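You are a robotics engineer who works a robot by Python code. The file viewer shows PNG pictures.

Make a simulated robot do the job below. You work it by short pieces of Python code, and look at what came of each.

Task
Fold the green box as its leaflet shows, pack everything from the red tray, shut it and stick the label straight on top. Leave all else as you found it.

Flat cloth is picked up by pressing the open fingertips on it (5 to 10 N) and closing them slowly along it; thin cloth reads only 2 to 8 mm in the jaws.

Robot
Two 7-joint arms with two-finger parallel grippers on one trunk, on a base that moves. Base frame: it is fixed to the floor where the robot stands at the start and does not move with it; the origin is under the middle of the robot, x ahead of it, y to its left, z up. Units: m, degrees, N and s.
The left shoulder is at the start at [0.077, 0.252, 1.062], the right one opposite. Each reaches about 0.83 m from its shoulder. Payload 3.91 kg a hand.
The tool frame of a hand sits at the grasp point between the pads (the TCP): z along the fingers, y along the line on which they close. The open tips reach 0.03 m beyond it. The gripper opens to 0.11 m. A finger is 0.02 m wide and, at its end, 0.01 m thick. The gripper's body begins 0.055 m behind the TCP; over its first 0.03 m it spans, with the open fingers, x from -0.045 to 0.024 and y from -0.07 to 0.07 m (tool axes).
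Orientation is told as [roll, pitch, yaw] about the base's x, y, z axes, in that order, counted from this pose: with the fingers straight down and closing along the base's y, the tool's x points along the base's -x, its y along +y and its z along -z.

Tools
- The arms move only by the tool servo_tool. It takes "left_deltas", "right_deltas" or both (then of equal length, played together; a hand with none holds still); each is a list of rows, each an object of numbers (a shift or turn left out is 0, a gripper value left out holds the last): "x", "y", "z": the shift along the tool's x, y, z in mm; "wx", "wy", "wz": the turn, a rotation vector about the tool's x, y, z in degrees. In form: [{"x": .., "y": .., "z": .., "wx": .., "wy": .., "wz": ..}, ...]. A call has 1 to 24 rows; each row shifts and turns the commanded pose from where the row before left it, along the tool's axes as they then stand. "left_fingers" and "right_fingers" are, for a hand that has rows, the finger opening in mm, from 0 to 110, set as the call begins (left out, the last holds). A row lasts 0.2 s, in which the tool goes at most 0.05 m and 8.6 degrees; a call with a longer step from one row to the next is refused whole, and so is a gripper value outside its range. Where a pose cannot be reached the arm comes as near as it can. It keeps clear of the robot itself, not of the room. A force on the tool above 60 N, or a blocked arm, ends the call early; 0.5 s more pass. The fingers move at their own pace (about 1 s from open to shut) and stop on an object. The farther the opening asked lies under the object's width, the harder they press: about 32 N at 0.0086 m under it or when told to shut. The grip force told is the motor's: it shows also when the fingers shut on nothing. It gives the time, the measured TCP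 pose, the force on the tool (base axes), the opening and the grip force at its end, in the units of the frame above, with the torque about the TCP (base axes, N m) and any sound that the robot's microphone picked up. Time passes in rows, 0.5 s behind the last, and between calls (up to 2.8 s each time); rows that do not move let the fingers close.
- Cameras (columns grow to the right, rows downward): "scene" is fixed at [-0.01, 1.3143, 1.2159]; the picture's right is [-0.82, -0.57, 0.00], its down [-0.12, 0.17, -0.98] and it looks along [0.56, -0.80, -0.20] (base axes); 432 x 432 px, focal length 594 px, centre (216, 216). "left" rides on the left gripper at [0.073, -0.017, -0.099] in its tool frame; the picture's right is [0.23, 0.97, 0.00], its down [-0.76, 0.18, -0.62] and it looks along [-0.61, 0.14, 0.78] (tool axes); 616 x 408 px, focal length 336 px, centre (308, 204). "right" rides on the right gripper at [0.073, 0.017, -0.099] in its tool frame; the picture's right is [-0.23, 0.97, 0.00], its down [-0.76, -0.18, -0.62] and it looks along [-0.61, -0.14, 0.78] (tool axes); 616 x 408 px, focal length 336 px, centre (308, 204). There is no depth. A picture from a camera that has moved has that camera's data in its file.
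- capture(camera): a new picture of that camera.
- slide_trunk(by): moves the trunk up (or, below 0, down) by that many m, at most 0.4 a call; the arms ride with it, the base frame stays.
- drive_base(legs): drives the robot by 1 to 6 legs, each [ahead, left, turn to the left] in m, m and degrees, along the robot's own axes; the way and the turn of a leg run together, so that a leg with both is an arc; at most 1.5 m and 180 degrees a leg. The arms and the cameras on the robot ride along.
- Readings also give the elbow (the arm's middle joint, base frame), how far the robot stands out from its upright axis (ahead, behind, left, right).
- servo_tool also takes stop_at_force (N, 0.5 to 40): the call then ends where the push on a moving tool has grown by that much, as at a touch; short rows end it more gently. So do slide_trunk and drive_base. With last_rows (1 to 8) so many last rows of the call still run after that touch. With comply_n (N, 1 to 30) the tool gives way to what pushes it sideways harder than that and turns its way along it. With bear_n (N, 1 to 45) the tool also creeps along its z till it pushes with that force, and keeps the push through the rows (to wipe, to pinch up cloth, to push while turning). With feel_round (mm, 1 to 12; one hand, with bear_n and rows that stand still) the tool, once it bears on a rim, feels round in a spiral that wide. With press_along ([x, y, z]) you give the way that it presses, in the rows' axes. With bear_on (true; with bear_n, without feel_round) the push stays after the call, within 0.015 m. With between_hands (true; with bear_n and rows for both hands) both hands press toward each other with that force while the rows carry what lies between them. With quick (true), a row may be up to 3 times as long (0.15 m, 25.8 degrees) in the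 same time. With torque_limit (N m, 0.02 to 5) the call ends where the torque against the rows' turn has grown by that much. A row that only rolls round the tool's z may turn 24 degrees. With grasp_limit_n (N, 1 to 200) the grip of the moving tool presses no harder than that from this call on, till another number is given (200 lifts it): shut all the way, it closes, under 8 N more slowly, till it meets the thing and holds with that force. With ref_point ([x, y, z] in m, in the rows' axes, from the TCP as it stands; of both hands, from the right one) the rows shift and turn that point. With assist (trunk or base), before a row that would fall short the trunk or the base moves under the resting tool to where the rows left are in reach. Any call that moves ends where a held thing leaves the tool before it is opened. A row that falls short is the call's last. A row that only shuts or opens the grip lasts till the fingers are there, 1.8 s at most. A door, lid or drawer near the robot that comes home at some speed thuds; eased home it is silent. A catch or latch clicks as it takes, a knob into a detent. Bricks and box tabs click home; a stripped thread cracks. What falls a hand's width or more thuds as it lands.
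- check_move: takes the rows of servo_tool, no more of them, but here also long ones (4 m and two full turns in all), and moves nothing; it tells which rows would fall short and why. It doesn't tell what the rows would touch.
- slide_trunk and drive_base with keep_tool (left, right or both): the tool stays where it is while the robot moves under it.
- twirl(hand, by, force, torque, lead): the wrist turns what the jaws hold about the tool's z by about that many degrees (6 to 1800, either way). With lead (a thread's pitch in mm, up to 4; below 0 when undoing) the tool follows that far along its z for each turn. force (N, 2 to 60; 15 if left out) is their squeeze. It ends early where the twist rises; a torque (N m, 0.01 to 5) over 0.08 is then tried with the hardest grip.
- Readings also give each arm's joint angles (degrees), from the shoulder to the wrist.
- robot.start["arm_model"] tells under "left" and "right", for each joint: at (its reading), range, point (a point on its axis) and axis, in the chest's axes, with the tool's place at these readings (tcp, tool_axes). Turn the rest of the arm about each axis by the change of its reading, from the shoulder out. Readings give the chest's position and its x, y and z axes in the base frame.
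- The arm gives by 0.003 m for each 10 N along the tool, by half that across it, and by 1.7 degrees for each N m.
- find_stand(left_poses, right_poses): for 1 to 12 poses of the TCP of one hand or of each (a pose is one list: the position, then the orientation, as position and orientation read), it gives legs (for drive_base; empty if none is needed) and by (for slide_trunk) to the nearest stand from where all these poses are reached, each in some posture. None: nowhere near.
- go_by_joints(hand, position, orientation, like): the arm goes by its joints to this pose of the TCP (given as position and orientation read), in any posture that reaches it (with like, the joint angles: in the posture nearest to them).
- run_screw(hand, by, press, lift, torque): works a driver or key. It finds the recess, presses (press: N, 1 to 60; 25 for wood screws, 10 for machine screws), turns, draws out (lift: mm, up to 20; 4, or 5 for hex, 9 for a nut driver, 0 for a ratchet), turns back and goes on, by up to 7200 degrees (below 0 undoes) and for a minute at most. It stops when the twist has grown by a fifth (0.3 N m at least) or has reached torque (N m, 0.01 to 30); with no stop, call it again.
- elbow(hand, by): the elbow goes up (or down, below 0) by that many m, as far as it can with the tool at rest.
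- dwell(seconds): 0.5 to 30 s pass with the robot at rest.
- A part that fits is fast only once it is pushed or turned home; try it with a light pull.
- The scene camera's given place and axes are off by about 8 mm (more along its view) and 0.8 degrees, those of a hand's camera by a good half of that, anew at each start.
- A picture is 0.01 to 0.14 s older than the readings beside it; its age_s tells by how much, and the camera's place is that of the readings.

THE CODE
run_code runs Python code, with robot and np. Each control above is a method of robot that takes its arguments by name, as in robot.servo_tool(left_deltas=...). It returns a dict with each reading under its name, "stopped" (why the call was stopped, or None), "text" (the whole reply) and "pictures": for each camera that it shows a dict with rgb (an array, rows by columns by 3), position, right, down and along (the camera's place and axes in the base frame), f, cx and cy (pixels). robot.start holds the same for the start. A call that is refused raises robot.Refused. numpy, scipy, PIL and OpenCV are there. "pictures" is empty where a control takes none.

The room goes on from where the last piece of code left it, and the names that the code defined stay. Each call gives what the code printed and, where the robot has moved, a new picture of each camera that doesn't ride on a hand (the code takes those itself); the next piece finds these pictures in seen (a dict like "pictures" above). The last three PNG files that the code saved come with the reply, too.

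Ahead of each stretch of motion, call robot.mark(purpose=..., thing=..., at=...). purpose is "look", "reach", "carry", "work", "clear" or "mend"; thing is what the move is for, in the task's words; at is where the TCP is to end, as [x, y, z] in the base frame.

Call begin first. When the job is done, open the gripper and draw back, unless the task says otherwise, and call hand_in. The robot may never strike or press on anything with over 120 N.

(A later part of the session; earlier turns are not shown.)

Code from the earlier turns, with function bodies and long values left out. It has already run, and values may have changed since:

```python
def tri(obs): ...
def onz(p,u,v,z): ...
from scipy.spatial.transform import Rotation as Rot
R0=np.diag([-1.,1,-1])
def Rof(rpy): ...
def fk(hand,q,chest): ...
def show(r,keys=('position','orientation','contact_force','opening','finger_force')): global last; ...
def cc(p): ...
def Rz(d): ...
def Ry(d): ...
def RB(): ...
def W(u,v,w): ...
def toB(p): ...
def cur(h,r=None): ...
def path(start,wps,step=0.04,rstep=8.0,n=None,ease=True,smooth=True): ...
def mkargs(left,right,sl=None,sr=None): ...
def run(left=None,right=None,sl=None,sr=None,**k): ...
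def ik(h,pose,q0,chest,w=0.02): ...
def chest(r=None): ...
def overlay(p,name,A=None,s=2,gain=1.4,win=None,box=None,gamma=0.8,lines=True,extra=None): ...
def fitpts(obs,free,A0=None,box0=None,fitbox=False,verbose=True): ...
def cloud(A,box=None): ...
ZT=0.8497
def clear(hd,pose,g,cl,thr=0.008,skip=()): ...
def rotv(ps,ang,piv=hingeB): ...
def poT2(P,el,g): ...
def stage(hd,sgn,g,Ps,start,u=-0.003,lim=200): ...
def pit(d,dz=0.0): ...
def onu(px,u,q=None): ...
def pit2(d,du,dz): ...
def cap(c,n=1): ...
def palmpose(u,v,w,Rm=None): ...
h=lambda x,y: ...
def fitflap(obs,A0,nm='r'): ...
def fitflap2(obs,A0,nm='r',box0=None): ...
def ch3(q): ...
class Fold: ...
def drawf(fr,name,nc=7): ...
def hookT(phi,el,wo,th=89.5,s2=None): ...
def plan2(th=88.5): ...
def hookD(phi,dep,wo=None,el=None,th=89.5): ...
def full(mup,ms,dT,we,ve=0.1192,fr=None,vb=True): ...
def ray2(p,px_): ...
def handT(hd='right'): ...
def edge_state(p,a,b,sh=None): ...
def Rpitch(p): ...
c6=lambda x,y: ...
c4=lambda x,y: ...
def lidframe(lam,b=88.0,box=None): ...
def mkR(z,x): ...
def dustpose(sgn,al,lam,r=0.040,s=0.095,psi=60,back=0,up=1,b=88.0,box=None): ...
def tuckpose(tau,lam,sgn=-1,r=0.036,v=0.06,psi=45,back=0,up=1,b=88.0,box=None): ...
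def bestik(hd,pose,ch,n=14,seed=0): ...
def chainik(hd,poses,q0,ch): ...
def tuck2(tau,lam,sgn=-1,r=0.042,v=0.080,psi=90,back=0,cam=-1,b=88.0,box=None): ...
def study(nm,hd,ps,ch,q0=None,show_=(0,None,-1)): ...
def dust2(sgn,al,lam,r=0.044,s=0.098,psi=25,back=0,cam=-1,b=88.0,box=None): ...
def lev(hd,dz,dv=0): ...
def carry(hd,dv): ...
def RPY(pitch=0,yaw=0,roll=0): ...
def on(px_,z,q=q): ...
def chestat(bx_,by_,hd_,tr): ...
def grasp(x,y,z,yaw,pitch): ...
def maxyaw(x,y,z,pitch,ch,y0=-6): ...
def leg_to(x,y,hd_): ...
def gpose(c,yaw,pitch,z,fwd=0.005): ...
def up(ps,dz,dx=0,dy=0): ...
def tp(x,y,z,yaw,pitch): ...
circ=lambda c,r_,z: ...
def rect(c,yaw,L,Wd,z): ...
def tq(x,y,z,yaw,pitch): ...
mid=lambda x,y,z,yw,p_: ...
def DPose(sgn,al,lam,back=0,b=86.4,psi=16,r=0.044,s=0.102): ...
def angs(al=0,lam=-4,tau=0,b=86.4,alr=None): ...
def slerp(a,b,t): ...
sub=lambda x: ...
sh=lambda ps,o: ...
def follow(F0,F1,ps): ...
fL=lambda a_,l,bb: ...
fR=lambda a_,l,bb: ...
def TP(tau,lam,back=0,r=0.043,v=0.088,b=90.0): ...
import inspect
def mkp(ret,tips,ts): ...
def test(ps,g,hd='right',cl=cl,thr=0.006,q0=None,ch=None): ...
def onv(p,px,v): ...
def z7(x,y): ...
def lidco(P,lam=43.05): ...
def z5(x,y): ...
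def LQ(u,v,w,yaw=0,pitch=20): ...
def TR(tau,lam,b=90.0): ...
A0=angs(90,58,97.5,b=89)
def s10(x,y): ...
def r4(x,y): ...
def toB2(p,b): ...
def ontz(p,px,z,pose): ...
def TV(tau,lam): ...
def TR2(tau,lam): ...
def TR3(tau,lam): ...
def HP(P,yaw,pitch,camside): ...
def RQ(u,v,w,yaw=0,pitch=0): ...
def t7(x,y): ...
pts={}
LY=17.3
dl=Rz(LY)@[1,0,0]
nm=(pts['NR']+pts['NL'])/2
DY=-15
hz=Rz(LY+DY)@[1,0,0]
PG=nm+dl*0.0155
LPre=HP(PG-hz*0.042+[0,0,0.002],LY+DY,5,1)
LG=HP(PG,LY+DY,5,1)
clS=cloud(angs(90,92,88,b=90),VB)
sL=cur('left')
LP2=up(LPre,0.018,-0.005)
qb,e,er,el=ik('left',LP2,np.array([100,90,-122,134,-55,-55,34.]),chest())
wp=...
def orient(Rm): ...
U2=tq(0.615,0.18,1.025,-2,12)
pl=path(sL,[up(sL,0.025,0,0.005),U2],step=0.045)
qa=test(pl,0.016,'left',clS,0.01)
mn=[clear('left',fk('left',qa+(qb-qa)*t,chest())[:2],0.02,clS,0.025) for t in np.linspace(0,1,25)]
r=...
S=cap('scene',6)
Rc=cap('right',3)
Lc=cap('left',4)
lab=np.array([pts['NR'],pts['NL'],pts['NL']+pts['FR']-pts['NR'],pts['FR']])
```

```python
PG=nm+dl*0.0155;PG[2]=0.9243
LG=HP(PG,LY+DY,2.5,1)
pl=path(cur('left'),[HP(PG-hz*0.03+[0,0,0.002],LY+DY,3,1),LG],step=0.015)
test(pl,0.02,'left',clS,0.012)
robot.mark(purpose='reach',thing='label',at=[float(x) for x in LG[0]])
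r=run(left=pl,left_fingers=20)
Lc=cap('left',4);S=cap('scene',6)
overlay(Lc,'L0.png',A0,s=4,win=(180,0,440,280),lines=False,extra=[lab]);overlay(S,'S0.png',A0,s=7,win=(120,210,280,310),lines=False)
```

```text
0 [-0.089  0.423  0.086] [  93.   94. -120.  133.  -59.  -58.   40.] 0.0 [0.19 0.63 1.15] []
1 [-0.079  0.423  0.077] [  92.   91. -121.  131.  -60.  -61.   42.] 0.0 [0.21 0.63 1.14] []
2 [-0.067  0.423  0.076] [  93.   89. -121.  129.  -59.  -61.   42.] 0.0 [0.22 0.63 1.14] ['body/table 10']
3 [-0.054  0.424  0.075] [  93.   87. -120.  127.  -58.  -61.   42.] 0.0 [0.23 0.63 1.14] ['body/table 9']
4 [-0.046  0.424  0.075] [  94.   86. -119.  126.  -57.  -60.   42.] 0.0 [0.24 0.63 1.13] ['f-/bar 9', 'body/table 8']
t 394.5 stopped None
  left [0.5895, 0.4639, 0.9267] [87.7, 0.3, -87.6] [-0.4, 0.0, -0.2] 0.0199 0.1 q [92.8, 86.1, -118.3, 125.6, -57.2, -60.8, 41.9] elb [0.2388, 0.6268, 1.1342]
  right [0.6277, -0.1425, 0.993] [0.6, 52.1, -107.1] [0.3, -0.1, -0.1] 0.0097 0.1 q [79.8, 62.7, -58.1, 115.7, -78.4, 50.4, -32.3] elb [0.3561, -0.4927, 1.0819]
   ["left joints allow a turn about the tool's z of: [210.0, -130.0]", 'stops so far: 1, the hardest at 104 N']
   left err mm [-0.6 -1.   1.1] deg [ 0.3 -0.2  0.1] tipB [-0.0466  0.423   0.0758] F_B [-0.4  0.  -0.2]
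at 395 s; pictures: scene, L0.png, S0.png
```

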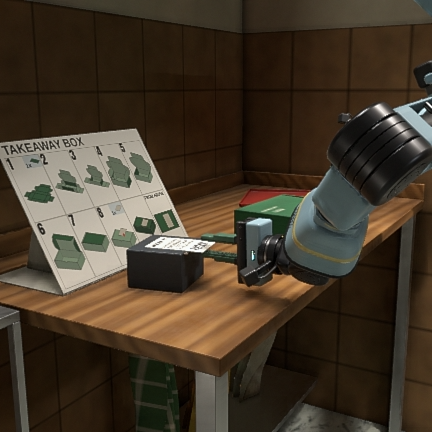

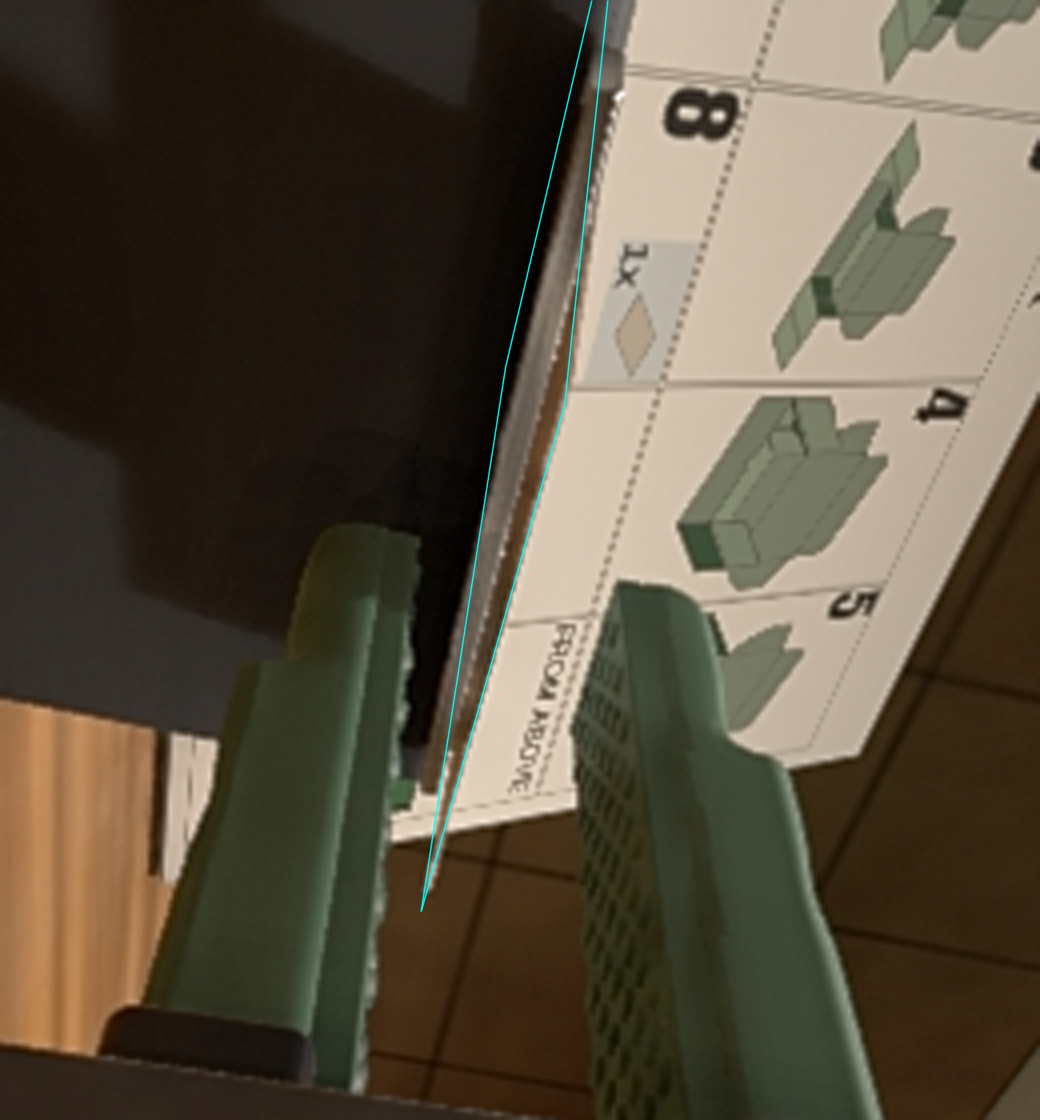

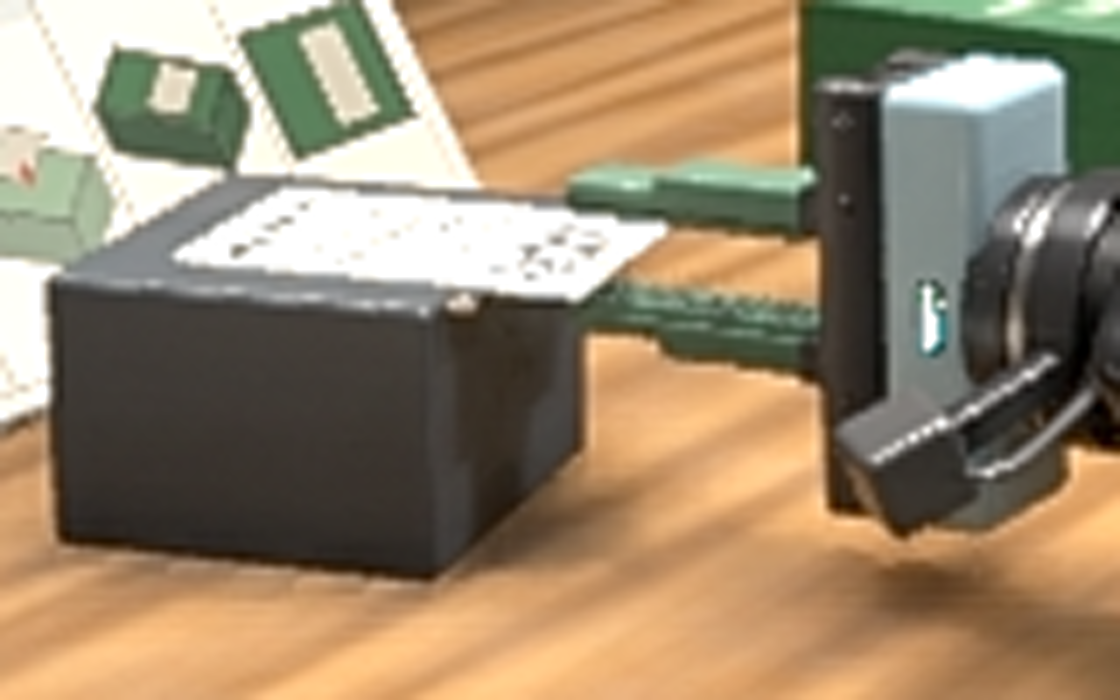

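```python
robot.mark(purpose='reach',thing='label',at=[float(x) for x in cur('left')[0]])
r=run(left=[cur('left')],left_fingers=0,grasp_limit_n=200)
sG=cur('left');Lc=cap('left',3);overlay(Lc,'a.png',A0,s=3,win=(180,0,440,280),lines=False,extra=[lab])
LABF=(nm*[1,1,0]+[0,0,0.9255]+dl*0.057,Rz(LY))
pl=[up(sG,d,*(-dl[:2]*d*0.3)) for d in (0.003,0.007,0.012,0.017,0.022)]
robot.mark(purpose='carry',thing='label',at=[float(x) for x in pl[-1][0]])
r=run(left=pl,stop_at_force=8)
Lc=cap('left',4);S=cap('scene',6)
overlay(Lc,'L0.png',A0,s=3,win=(180,0,440,280),lines=False);overlay(S,'S0.png',A0,s=7,win=(120,200,280,310),lines=False)
```

```text
t 395.1 stopped None
  left [0.5895, 0.4639, 0.927] [87.9, 0.1, -87.7] [0.2, -0.2, 0.4] 0.0003 32.4 q [92.8, 86.1, -118.3, 125.7, -57.2, -60.9, 42.1] elb [0.2388, 0.6268, 1.1342]
  right [0.6277, -0.1425, 0.9929] [0.5, 52.1, -107.1] [0.0, 0.3, 0.0] 0.0097 0.1 q [79.8, 62.8, -58.1, 115.7, -78.4, 50.4, -32.3] elb [0.3561, -0.4927, 1.0819]
   ["left joints allow a turn about the tool's z of: [210.0, -130.0]", 'stops so far: 1, the hardest at 104 N']
   left err mm [0.  0.  0.3] deg [-0.2 -0.2 -0.1] tipB [-0.0466  0.4229  0.0762] F_B [ 0.2 -0.2  0.4]
t 396.6 stopped None
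  left [0.5856, 0.4615, 0.949] [87.8, 0.3, -87.5] [0.7, 0.1, -0.8] 0.0003 32.0 q [93.8, 89.6, -116.5, 129.7, -55.0, -58.7, 38.8] elb [0.2223, 0.6259, 1.1414]
  right [0.6277, -0.1425, 0.9929] [0.5, 52.1, -107.1] [0.0, -0.1, -0.5] 0.0097 0.0 q [79.8, 62.8, -58.1, 115.7, -78.4, 50.4, -32.3] elb [0.3561, -0.4927, 1.0819]
   ["left joints allow a turn about the tool's z of: [210.0, -130.0]", 'stops so far: 1, the hardest at 104 N']
   left err mm [ 2.4 -0.5 -0. ] deg [0.2 0.1 0.2] tipB [-0.0505  0.4207  0.0981] F_B [ 0.7  0.1 -0.8]
at 397 s; pictures: scene, a.png, L0.png, S0.png
```

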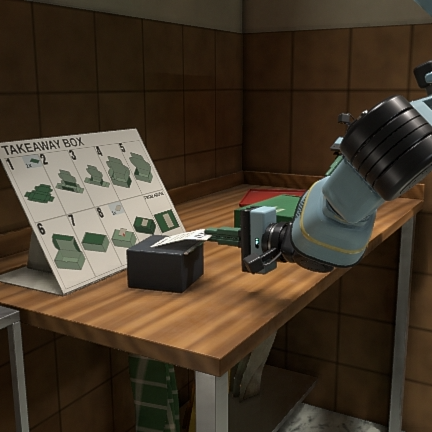

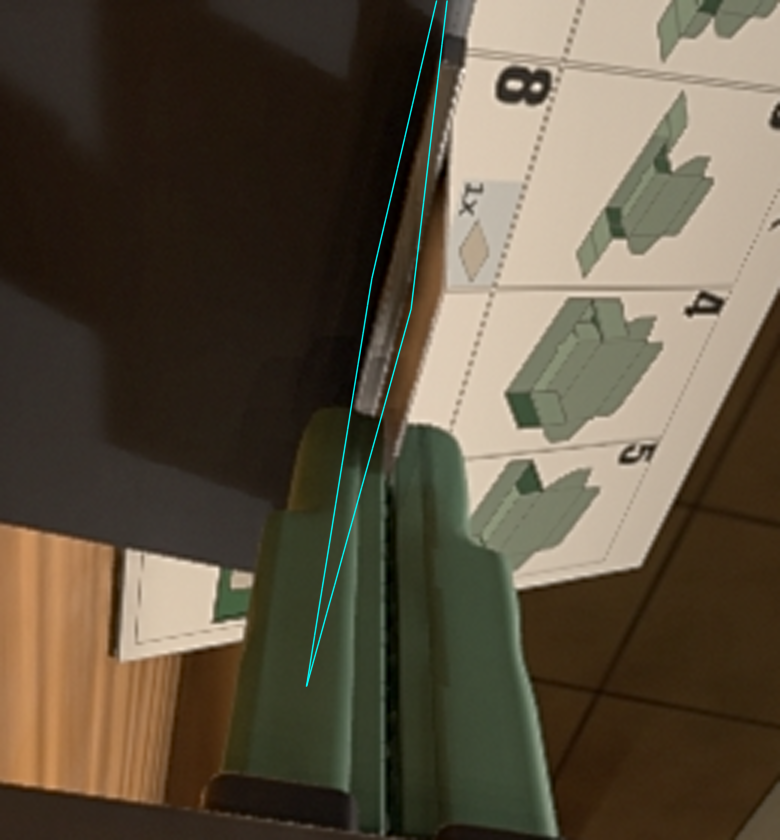

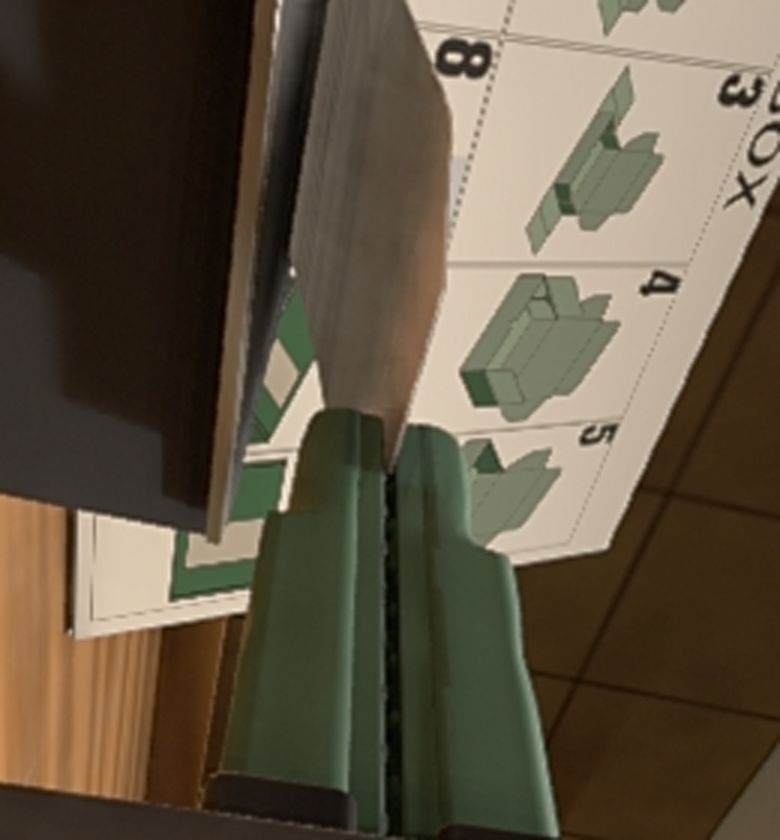

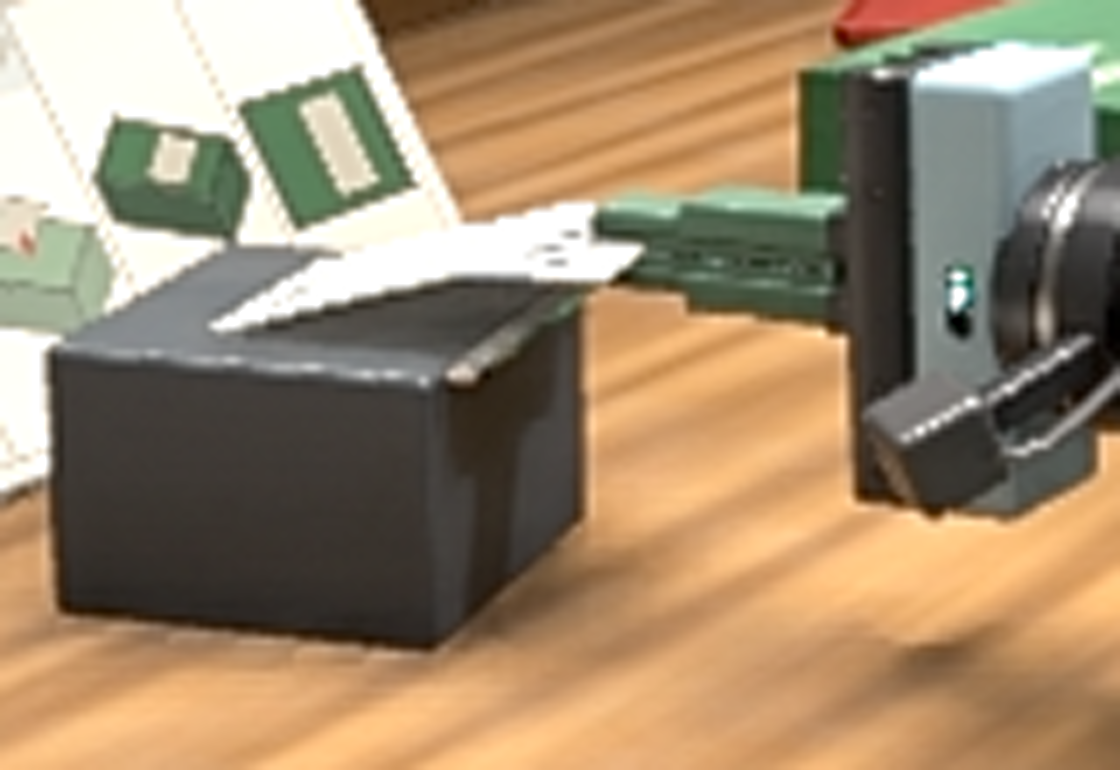

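```python
sL=cur('left');sR=cur('right')
wl=[up(sL,0.03,0.006,-0.002),HP([0.640,0.39,1.0],0,2.5,1),HP([0.655,0.25,1.0],-8,2.5,1)]
pl=path(sL,wl,step=0.03)
RH=RQ(0.047,-0.023,0.165,0,4)
pr=path(sR,[RQ(0.0,-0.11,0.165,35,27),RH],n=len(pl))
if len(pr)>len(pl): pl=path(sL,wl,n=len(pr))
test(pl,0.0,'left',clS,0.02);test(pr,0.0,'right',clS,0.02)
print(robot.check_move(**mkargs(pl,pr))['text'])
```

```text
0 [-0.048  0.42   0.111] [  95.   91. -115.  131.  -53.  -57.   37.] 0.0 [0.21 0.63 1.14] []
1 [-0.044  0.418  0.129] [  97.   92. -113.  133.  -49.  -55.   34.] 0.0 [0.21 0.63 1.15] []
2 [-0.039  0.405  0.139] [  98.   91. -112.  134.  -46.  -55.   31.] 0.0 [0.21 0.63 1.15] []
3 [-0.033  0.381  0.146] [  99.   88. -111.  136.  -42.  -57.   27.] 0.0 [0.23 0.63 1.14] []
4 [-0.028  0.355  0.15 ] [  99.   84. -111.  138.  -39.  -61.   24.] 0.0 [0.25 0.62 1.14] []
5 [-0.024  0.332  0.15 ] [  99.   81. -111.  138.  -37.  -64.   22.] 0.0 [0.27 0.62 1.13] []
6 [-0.021  0.31   0.15 ] [  99.   77. -111.  139.  -36.  -66.   20.] 0.0 [0.29 0.61 1.13] []
7 [-0.018  0.288  0.15 ] [  99.   73. -110.  139.  -35.  -68.   19.] 0.0 [0.31 0.61 1.12] []
8 [-0.016  0.266  0.15 ] [  99.   70. -110.  139.  -34.  -70.   18.] 0.0 [0.33 0.6  1.12] []
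9 [-0.014  0.243  0.15 ] [  99.   66. -110.  139.  -33.  -72.   16.] 0.0 [0.35 0.59 1.11] []
10 [-0.013  0.219  0.15 ] [  98.   62. -109.  139.  -32.  -75.   15.] 0.0 [0.37 0.58 1.1 ] []
11 [-0.013  0.208  0.15 ] [  98.   60. -109.  138.  -32.  -76.   14.] 0.0 [0.38 0.57 1.1 ] []
0 [-0.033 -0.159  0.13 ] [ 82.  62. -59. 117. -83.  52. -24.] 0.0 [ 0.36 -0.49  1.08] []
1 [-0.027 -0.151  0.141] [ 86.  60. -60. 119. -92.  56.  -8.] 0.0 [ 0.38 -0.48  1.09] []
2 [-0.021 -0.143  0.15 ] [ 91.  56. -62. 120. -98.  63.   5.] 0.0 [ 0.4  -0.47  1.09] []
3 [-0.015 -0.133  0.157] [  95.   51.  -63.  120. -103.   70.   17.] 0.0 [ 0.42 -0.45  1.1 ] []
4 [-0.008 -0.123  0.163] [  99.   46.  -65.  118. -106.   77.   26.] 0.0 [ 0.45 -0.43  1.11] []
5 [-0.001 -0.112  0.165] [ 102.   40.  -67.  115. -108.   84.   34.] 0.0 [ 0.47 -0.4   1.12] []
6 [ 0.005 -0.099  0.165] [ 104.   35.  -69.  110. -107.   89.   41.] 0.0 [ 0.49 -0.38  1.13] []
7 [ 0.013 -0.085  0.165] [ 106.   30.  -70.  104. -106.   93.   47.] 0.0 [ 0.5  -0.35  1.13] []
8 [ 0.022 -0.069  0.165] [ 108.   24.  -71.   97. -105.   97.   52.] 0.0 [ 0.52 -0.32  1.14] []
9 [ 0.031 -0.051  0.165] [ 109.   18.  -71.   88. -104.  100.   56.] 0.0 [ 0.53 -0.28  1.15] []
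10 [ 0.042 -0.033  0.165] [ 110.   12.  -72.   78. -102.  102.   60.] 0.0 [ 0.53 -0.25  1.15] []
11 [ 0.047 -0.023  0.165] [ 111.    9.  -72.   72. -102.  104.   61.] 0.0 [ 0.54 -0.23  1.16] []
every row is in reach
at 397 s; pictures: scene
```

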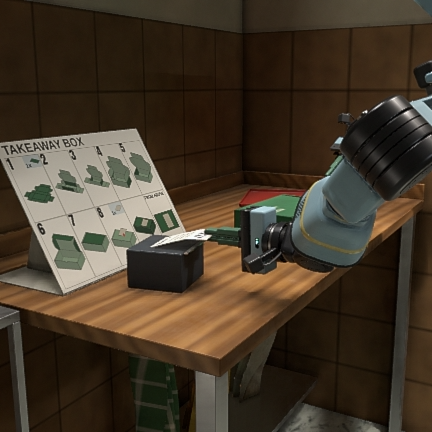

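```python
robot.mark(purpose='carry',thing='label',at=[float(x) for x in pl[-1][0]])
r=run(left=pl,right=pr,right_fingers=0)
Lc=cap('left',4);S=cap('scene',8);Rc=cap('right',4)
overlay(Lc,'L0.png',A0,s=2,lines=False);overlay(S,'S0.png',A0,s=7,win=(185,140,345,260),lines=False,gain=1.2)
AC=angs(90,92,88,b=88);overlay(Rc,'R0.png',AC,s=2,lines=False,gain=1.2)
```

```text
t 399.4 stopped None
  left [0.6252, 0.2551, 1.0017] [87.5, -0.2, -98.1] [0.2, -0.4, -0.1] 0.0003 32.0 q [100.0, 60.1, -110.6, 138.7, -31.8, -75.5, 15.6] elb [0.3767, 0.57, 1.1048]
  right [0.7124, 0.0216, 1.0452] [0.3, 3.9, -179.6] [1.1, -0.6, -0.6] 0.0 25.4 q [112.2, 8.5, -73.4, 71.7, -100.9, 103.1, 61.0] elb [0.536, -0.2281, 1.1579]
   ["left joints allow a turn about the tool's z of: [210.0, -270.0]", "right joints allow a turn about the tool's z of: [110.0, -230.0]", 'stops so far: 1, the hardest at 104 N']
   left err mm [-0.1  0.9  0.4] deg [-0.2  0.  -0.1] tipB [-0.0127  0.2085  0.1507] F_B [ 0.2 -0.4 -0.1]
   right err mm [-1.7  1.8  0.6] deg [-0.3  0.1 -0. ] tipB [ 0.0453 -0.0214  0.1656] F_B [ 1.1 -0.6 -0.6]
at 399 s; pictures: scene, L0.png, S0.png, R0.png
```

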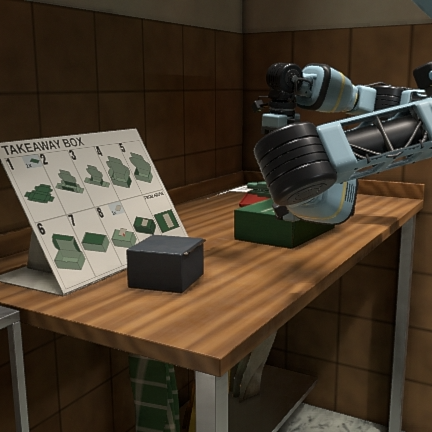

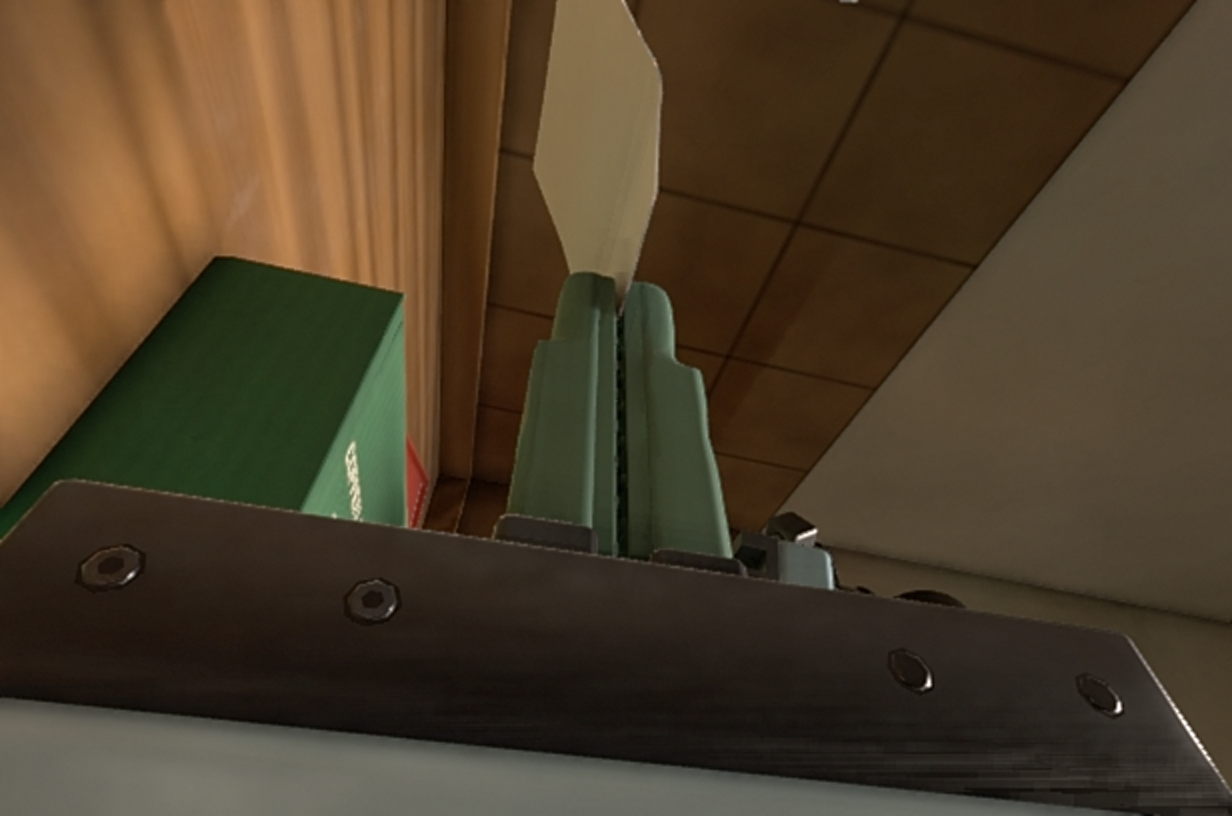

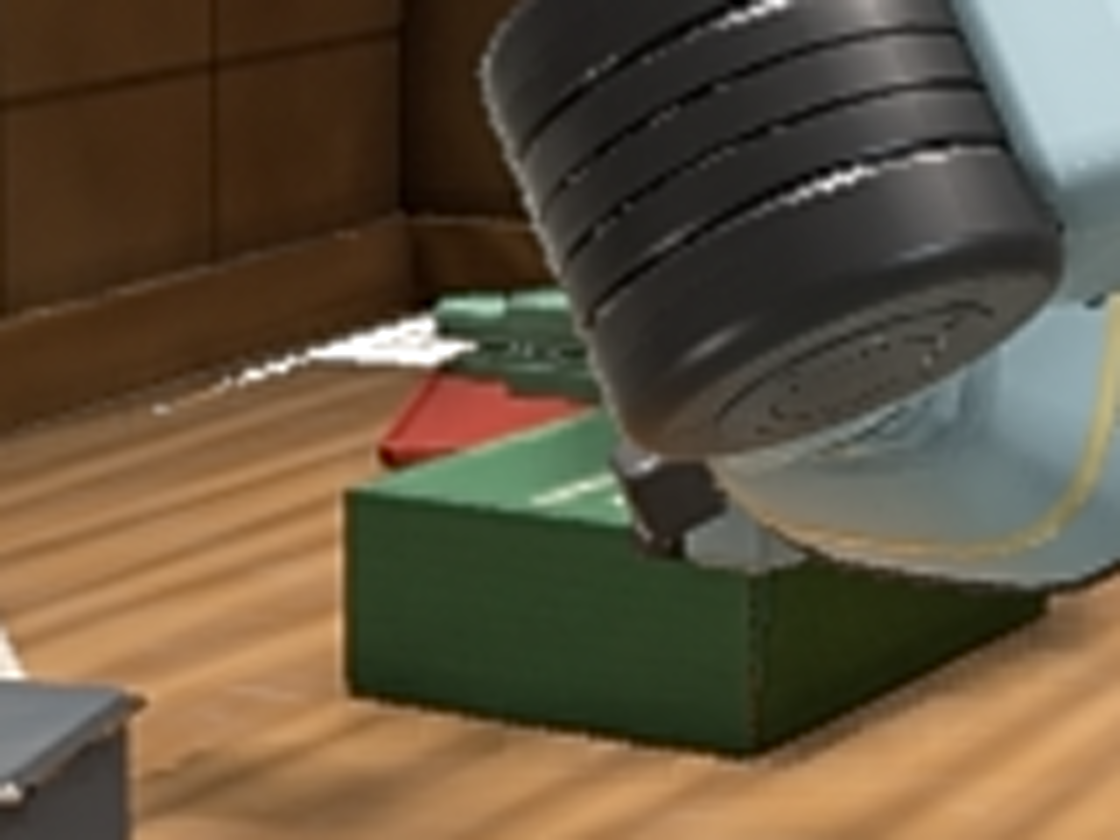

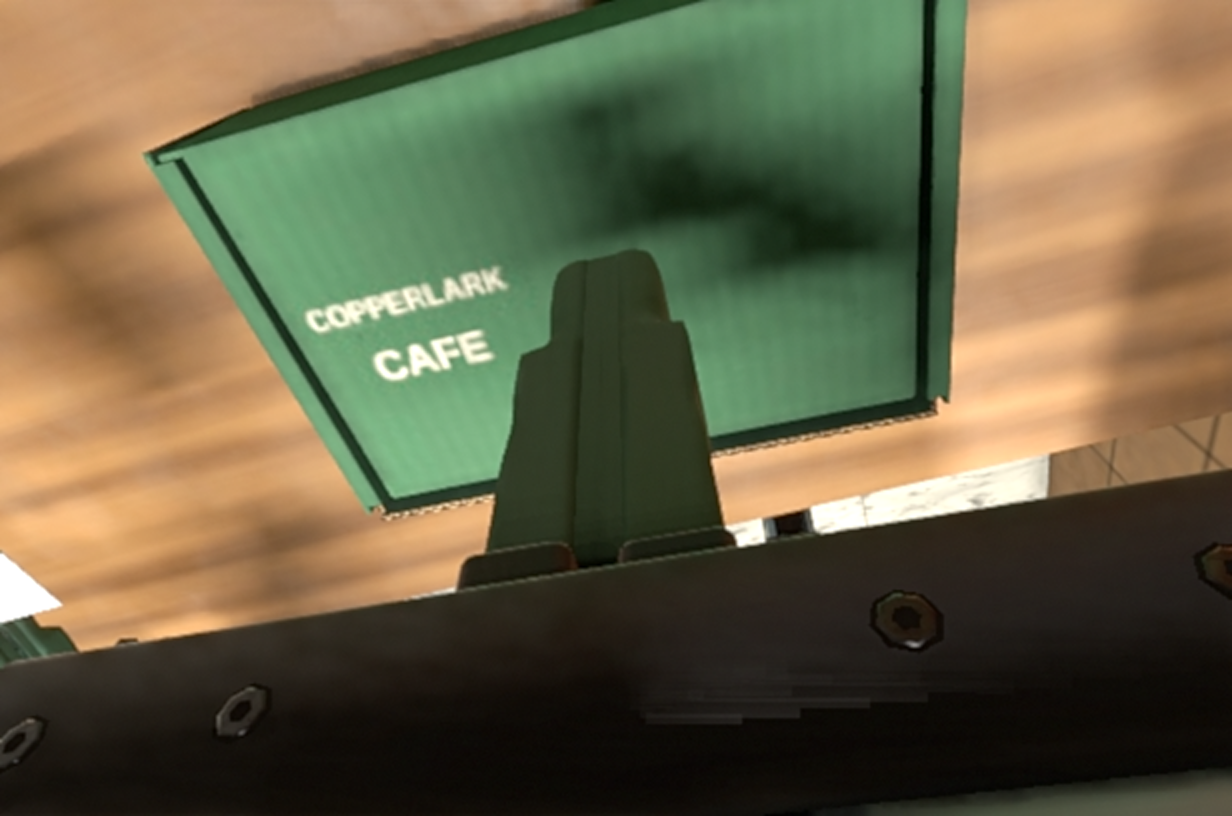

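```python
RH0=Rc
def oz(p,x,y,w): return toB(onz(cc(p),*h(x,y),ZT+w))
for n_,px,w in [('sideBL',(145,153),0.0745),('sideFL',(370,513),0.0745),('sideFR',(948,402),0.0745),('sideR top',(968,0),0.0745),('lidBL',(183,158),0.0755),('lidFL',(390,498),0.071),('lidFR',(916,397),0.071),('lidback',(712,0),0.0755),('logoK',(507,280),0.0735),('baseBL',(243,110),0.001)]:
    print(n_,np.round(oz(Rc,*px,w),4))
obs=[(Rc,'sl',1,np.array(h(147,154))),(Rc,'sl',2,np.array(h(371,512))),(Rc,'sr',2,np.array(h(946,402))),(Rc,'lid',1,np.array(h(388,498))),(Rc,'lid',2,np.array(h(917,397))),(Rc,'lid',0,np.array(h(181,157))),
(Lc,'sl',1,np.array(h(402,294))),(Lc,'sl',0,np.array(h(219,258)))]
A2,B2=fitpts(obs,['b','lid'],AC,fitbox=True)
overlay(Rc,'R0.png',A2,box=B2,gain=1.2)
pL,RL=cur('left')
def s7(x,y): return (185+x/7-0.43,140+y/7-0.43)
NLt=sG[1].T@(pts['NL']+[0,0,.001]-sG[0]);NRt=sG[1].T@(pts['NR']+[0,0,.001]-sG[0]);print('near corners in tool',np.round(NLt,4),np.round(NRt,4))
X,res=tri([(cc(Lc),*h(660,193)),(cc(S),*s7(440,365))]);print('NL',np.round(RL.T@(X-pL),4),res)
X,res=tri([(cc(Lc),*h(662,75)),(cc(S),*s7(305,360))]);print('kinkL',np.round(RL.T@(X-pL),4),res)
print('NR by right cam',np.round(RL.T@(onz(cc(Rc),*h(62,606),(pL+RL@NRt)[2])-pL),4))
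```

```text
sideBL [0.0854 0.1165 0.0745]
sideFL [-0.0692  0.1149  0.0745]
sideFR [-0.0657 -0.1256  0.0745]
sideR top [ 0.0695 -0.1248  0.0745]
lidBL [0.0815 0.1054 0.0755]
lidFL [-0.0658  0.1051  0.071 ]
lidFR [-0.0632 -0.1149  0.071 ]
lidback [ 0.0855 -0.0575  0.0755]
logoK [0.0201 0.0227 0.0735]
baseBL [0.0844 0.1214 0.001 ]
{'b': np.float64(92.6), 'lid': np.float64(88.4)} box [0.6781 0.0377 0.0171 0.8497] 0.980093010016638 res [-2.6  0.1 -1.9  0.7  3.7  0.6  1.9 -0.1  0.2  0.3  1.1 -2.  -3.5 -0.  -5.6 -2.6]
near corners in tool [ 0.0337 -0.0013  0.0058] [-0.0397 -0.0005  0.0256]
NL [ 0.0401 -0.0021  0.0013] [0.0014 0.0014]
kinkL [ 0.0469 -0.0019  0.0487] [0.0026 0.0026]
NR by right cam [-0.0378 -0.0005  0.0263]
at 399 s; pictures: R0.png
```

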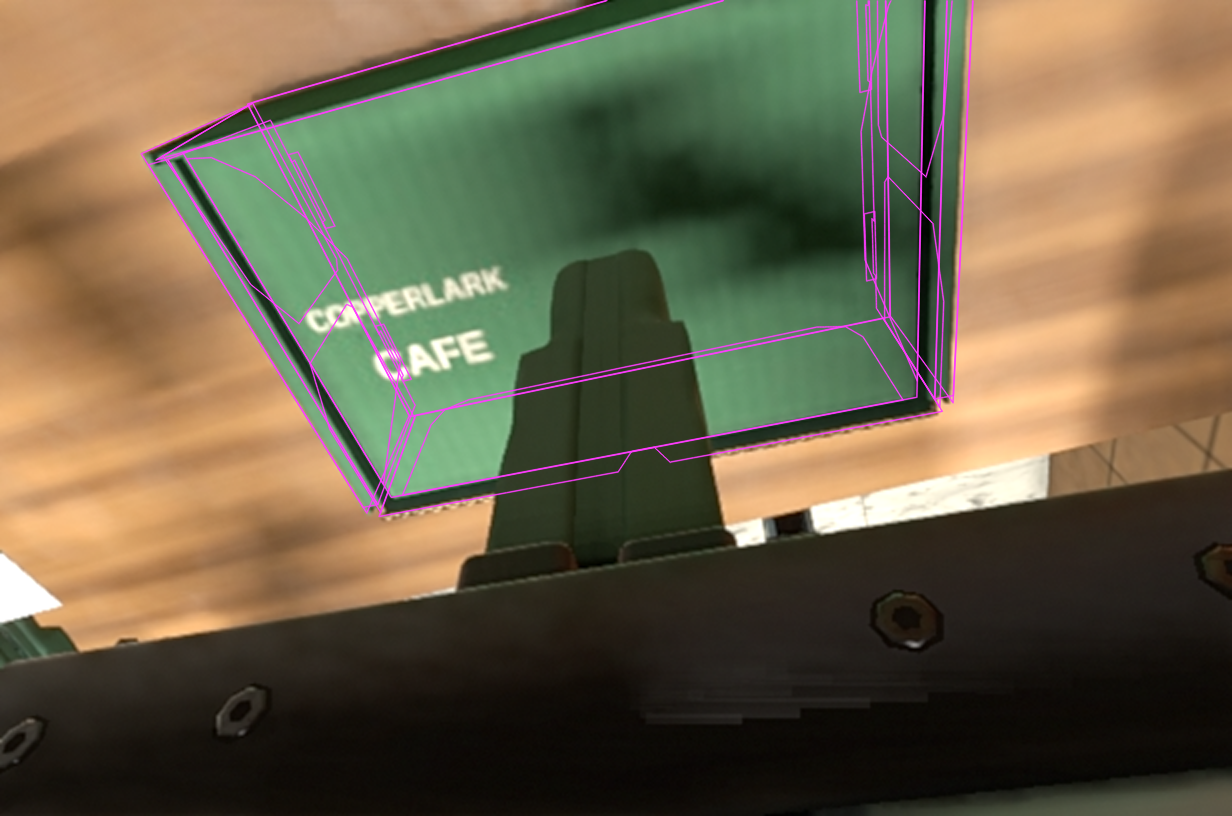

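```python
BOX=np.array([0.6778,0.0377,np.radians(1.05),ZT]);clS=cloud(angs(90,91.5,88,b=92))
print(W(0,0,0),toB([0.6778,0.0377,ZT]))
LO=np.array([-0.003,0,0.0157]);LA=15.0
def LABP(u,v,w,p,yaw=0.0):
    "hand pose for near-edge midpoint at (u,v,w), label pitched down p, yaw relative to box"
    a=np.array([np.sin(np.radians(LA)),0,np.cos(np.radians(LA))]);n=np.array([0,1.,0]);T=np.column_stack([a,np.cross(n,a),n])
    Rl=RB()@Rz(yaw)@Ry(p);Rm=Rl@T.T
    return (W(u,v,w)-Rm@LO,Rm)
print(np.round(Ry(5)@[1,0,0],3))
def RQ(u,v,w,yaw=0,pitch=0): return tq(*W(u,v,w),yaw+1.05,pitch)
sL=cur('left');sR=cur('right')
HV=LABP(-0.053,-0.0194,0.128,5)
pl=path(sL,[LABP(-0.045,0.08,0.148,3,2),HV],step=0.035)
pr=[sR]*3+path(sR,[RQ(0.044,-0.0194,0.135,0,4)],n=len(pl)-3)
test(pl,0.0,'left',clS,0.03)
t=robot.check_move(**mkargs(pl,pr))['text'];print(t);assert t.startswith('every')
robot.mark(purpose='carry',thing='label',at=[float(x) for x in pl[-1][0]])
r=run(left=pl,right=pr)
Lc=cap('left',4);S=cap('scene',8);Rc=cap('right',4)
AC=angs(90,91.5,88,b=92)
TG=np.array([W(u,v,0.0748+u*0.026-0.0015) for u,v in [(-.057,-.0574),(-.057,.0186),(.057,.0186),(.057,-.0574)]])
overlay(Lc,'L0.png',AC,s=2,lines=False,extra=[TG]);overlay(S,'S0.png',AC,s=7,win=(205,150,365,260),lines=False,gain=1.2,extra=[TG])
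overlay(Rc,'R0.png',AC,s=2,lines=False,gain=1.0,extra=[TG])
```

```text
[0.6778 0.0377 0.8497] [0. 0. 0.]
[ 0.996  0.    -0.087]
0 [-0.021  0.197  0.151] [ 100.   57. -110.  139.  -31.  -78.   14.] 0.0 [0.39 0.56 1.1 ] []
1 [-0.023  0.163  0.15 ] [  99.   50. -109.  138.  -29.  -82.   13.] 0.0 [0.42 0.53 1.09] []
2 [-0.026  0.129  0.149] [  98.   44. -108.  137.  -28.  -86.   11.] 0.0 [0.44 0.51 1.08] []
3 [-0.029  0.095  0.148] [  97.   38. -107.  135.  -27.  -89.   10.] 0.0 [0.46 0.48 1.07] []
4 [-0.032  0.062  0.146] [  96.   32. -106.  132.  -25.  -92.    9.] 0.0 [0.48 0.45 1.06] []
5 [-0.035  0.029  0.14 ] [  95.   26. -105.  129.  -24.  -93.    8.] 0.0 [0.49 0.41 1.05] []
6 [-0.037 -0.004  0.131] [  94.   20. -104.  125.  -23.  -94.    7.] 0.0 [0.5  0.38 1.04] []
7 [-0.038 -0.02   0.127] [  93.   17. -104.  122.  -23.  -94.    7.] 0.0 [0.5  0.37 1.04] []
every row is in reach
t 401.5 stopped None
  left [0.6097, 0.0242, 0.977] [85.4, -1.3, -103.8] [0.0, -0.1, 0.1] 0.0003 32.1 q [92.6, 17.1, -104.6, 122.2, -23.5, -94.5, 7.6] elb [0.4968, 0.3672, 1.0363]
  right [0.7228, 0.0188, 1.0109] [0.2, 4.0, -179.0] [0.5, 0.0, -0.2] 0.0 25.0 q [109.3, 8.8, -75.1, 70.5, -102.9, 99.9, 58.8] elb [0.5337, -0.2293, 1.1462]
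   ["left joints allow a turn about the tool's z of: [160.0, -230.0]", "right joints allow a turn about the tool's z of: [120.0, -230.0]", 'stops so far: 1, the hardest at 104 N']
   left err mm [-1.   0.2 -2. ] deg [-0.1 -0.2  0.1] tipB [-0.0394 -0.02    0.1249] F_B [-0.  -0.1  0.1]
   right err mm [ 2.7 -0.3 -3.7] deg [-0.2 -0.  -0.1] tipB [ 0.0467 -0.0198  0.1313] F_B [ 0.5 -0.  -0.2]
at 401 s; pictures: scene, L0.png, S0.png, R0.png
```

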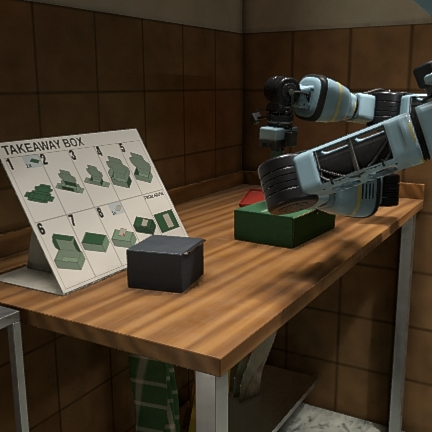

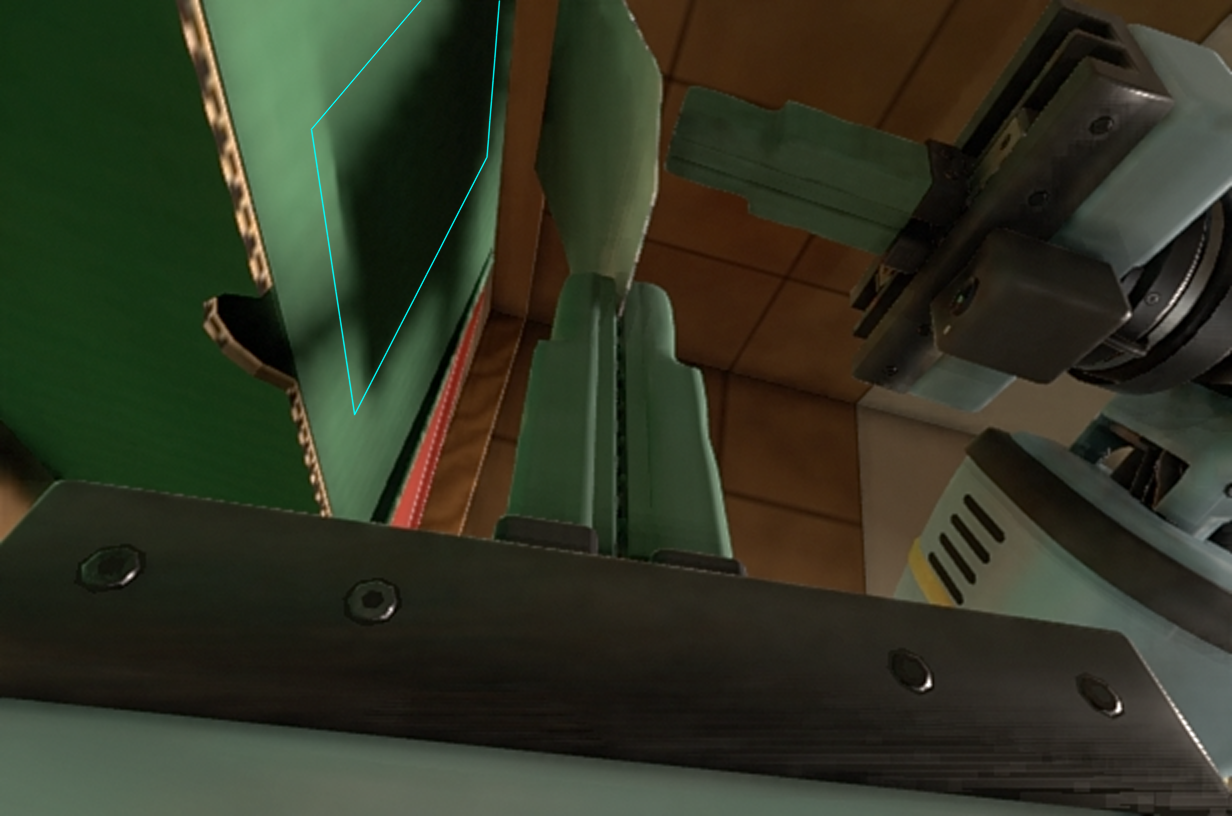

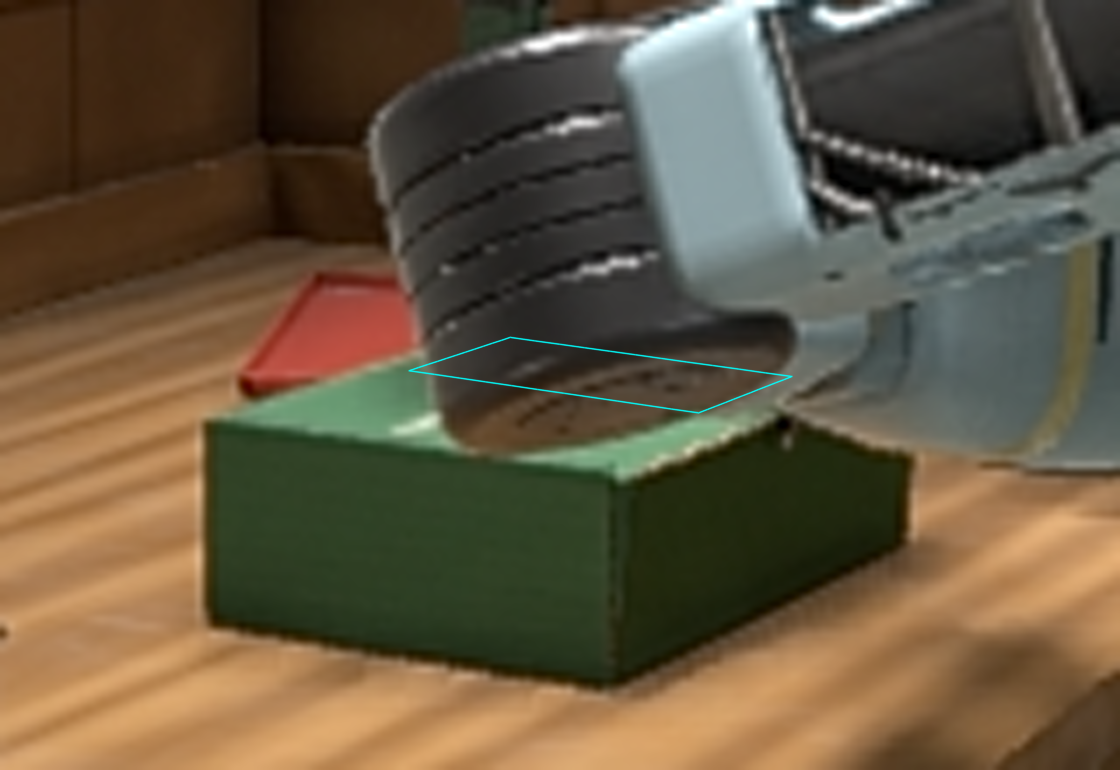

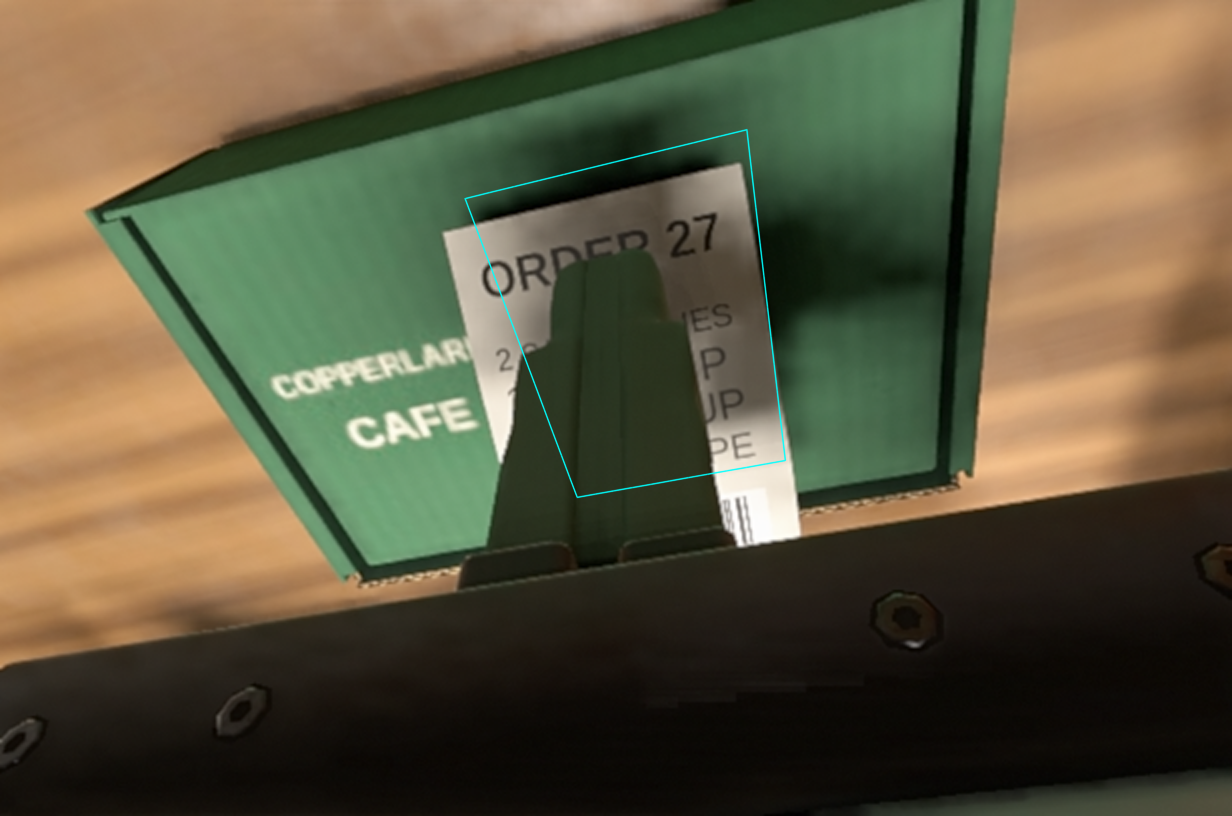

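```python
def edgefit(p,a,b,wd=5,n=30,chan=None):
    "sub-pixel straight edge between px a and b"
    from scipy.ndimage import map_coordinates
    g=p['rgb'].mean(2) if chan is None else p['rgb']@np.array(chan,float);a=np.array(a,float);b=np.array(b,float);d=(b-a)/np.linalg.norm(b-a);nn=np.array([-d[1],d[0]]);out=[]
    t=np.linspace(-wd,wd,int(wd*10)+1)
    for s in np.linspace(0,1,n):
        c=a+(b-a)*s;v=np.mean([map_coordinates(g,[(c[1]+nn[1]*t+d[1]*k),(c[0]+nn[0]*t+d[0]*k)],order=1) for k in (-1,0,1)],0)
        gr=np.abs(np.gradient(v));i=gr.argmax();m=(np.abs(t-t[i])<1.6)*gr**2;out.append(c+nn*(m@t)/m.sum())
    return np.array(out)
def lineB(p,px,w):
    P=np.array([toB(onz(cc(p),x,y,ZT+w)) for x,y in px]);c=P.mean(0);d=np.linalg.svd(P-c)[2][0]
    a=(np.degrees(np.arctan2(d[1],d[0]))+45)%90-45;res=np.std(np.cross(P-c,d)[:,2])
    return np.round(c,4),round(a,2),round(res*1000,2)
X,res=tri([(cc(Rc),*h(741,163)),(cc(Lc),*h(535,167))]);FRb=toB(X);print('FR',np.round(FRb,4),res)
print('FL',np.round(oz(Rc,443,233,FRb[2]),4))
print('label far',lineB(Rc,edgefit(Rc,h(455,230),h(730,166),3,chan=(1,0,0)),FRb[2]))
print('lid back',lineB(Rc,edgefit(Rc,h(220,190),h(920,10),3),0.0752))
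print('side R outer',lineB(Rc,edgefit(Rc,h(1013,20),h(975,460),3,chan=(1,-1,0)),0.0742))
print('side L outer',lineB(Rc,edgefit(Rc,h(95,225),h(335,568),3,chan=(1,-1,0)),0.0742))
pL,RL=cur('left');print('near mid',toB(pL+RL@LO))
for n_,px,w in [('sideBL',(86,212),0.0745),('sideFL',(341,580),0.0745),('sideFR',(971,474),0.0745),('lidBL',(131,217),0.0755),('lidFL',(369,566),0.071),('lidFR',(938,470),0.071)]:
    print(n_,np.round(oz(Rc,*px,w),4))
```

```text
FR [ 0.054  -0.0533  0.0916] [0.0005 0.0005]
FL [0.0546 0.0222 0.0916]
label far (array([ 0.0548, -0.0163,  0.0916]), np.float64(-0.25), np.float64(0.06))
lid back (array([ 0.0755, -0.0132,  0.0752]), np.float64(-0.23), np.float64(0.04))
side R outer (array([ 0.0074, -0.1206,  0.0742]), np.float64(-0.26), np.float64(0.09))
side L outer (array([0.0104, 0.1216, 0.0742]), np.float64(-0.07), np.float64(0.1))
near mid [-0.054  -0.0192  0.1261]
sideBL [0.0776 0.1209 0.0745]
sideFL [-0.0755  0.1217  0.0745]
sideFR [-0.0755 -0.1199  0.0745]
lidBL [0.0737 0.109  0.0755]
lidFL [-0.0739  0.1099  0.071 ]
lidFR [-0.0743 -0.11    0.071 ]
at 401 s; pictures: none, as the robot has not moved
```

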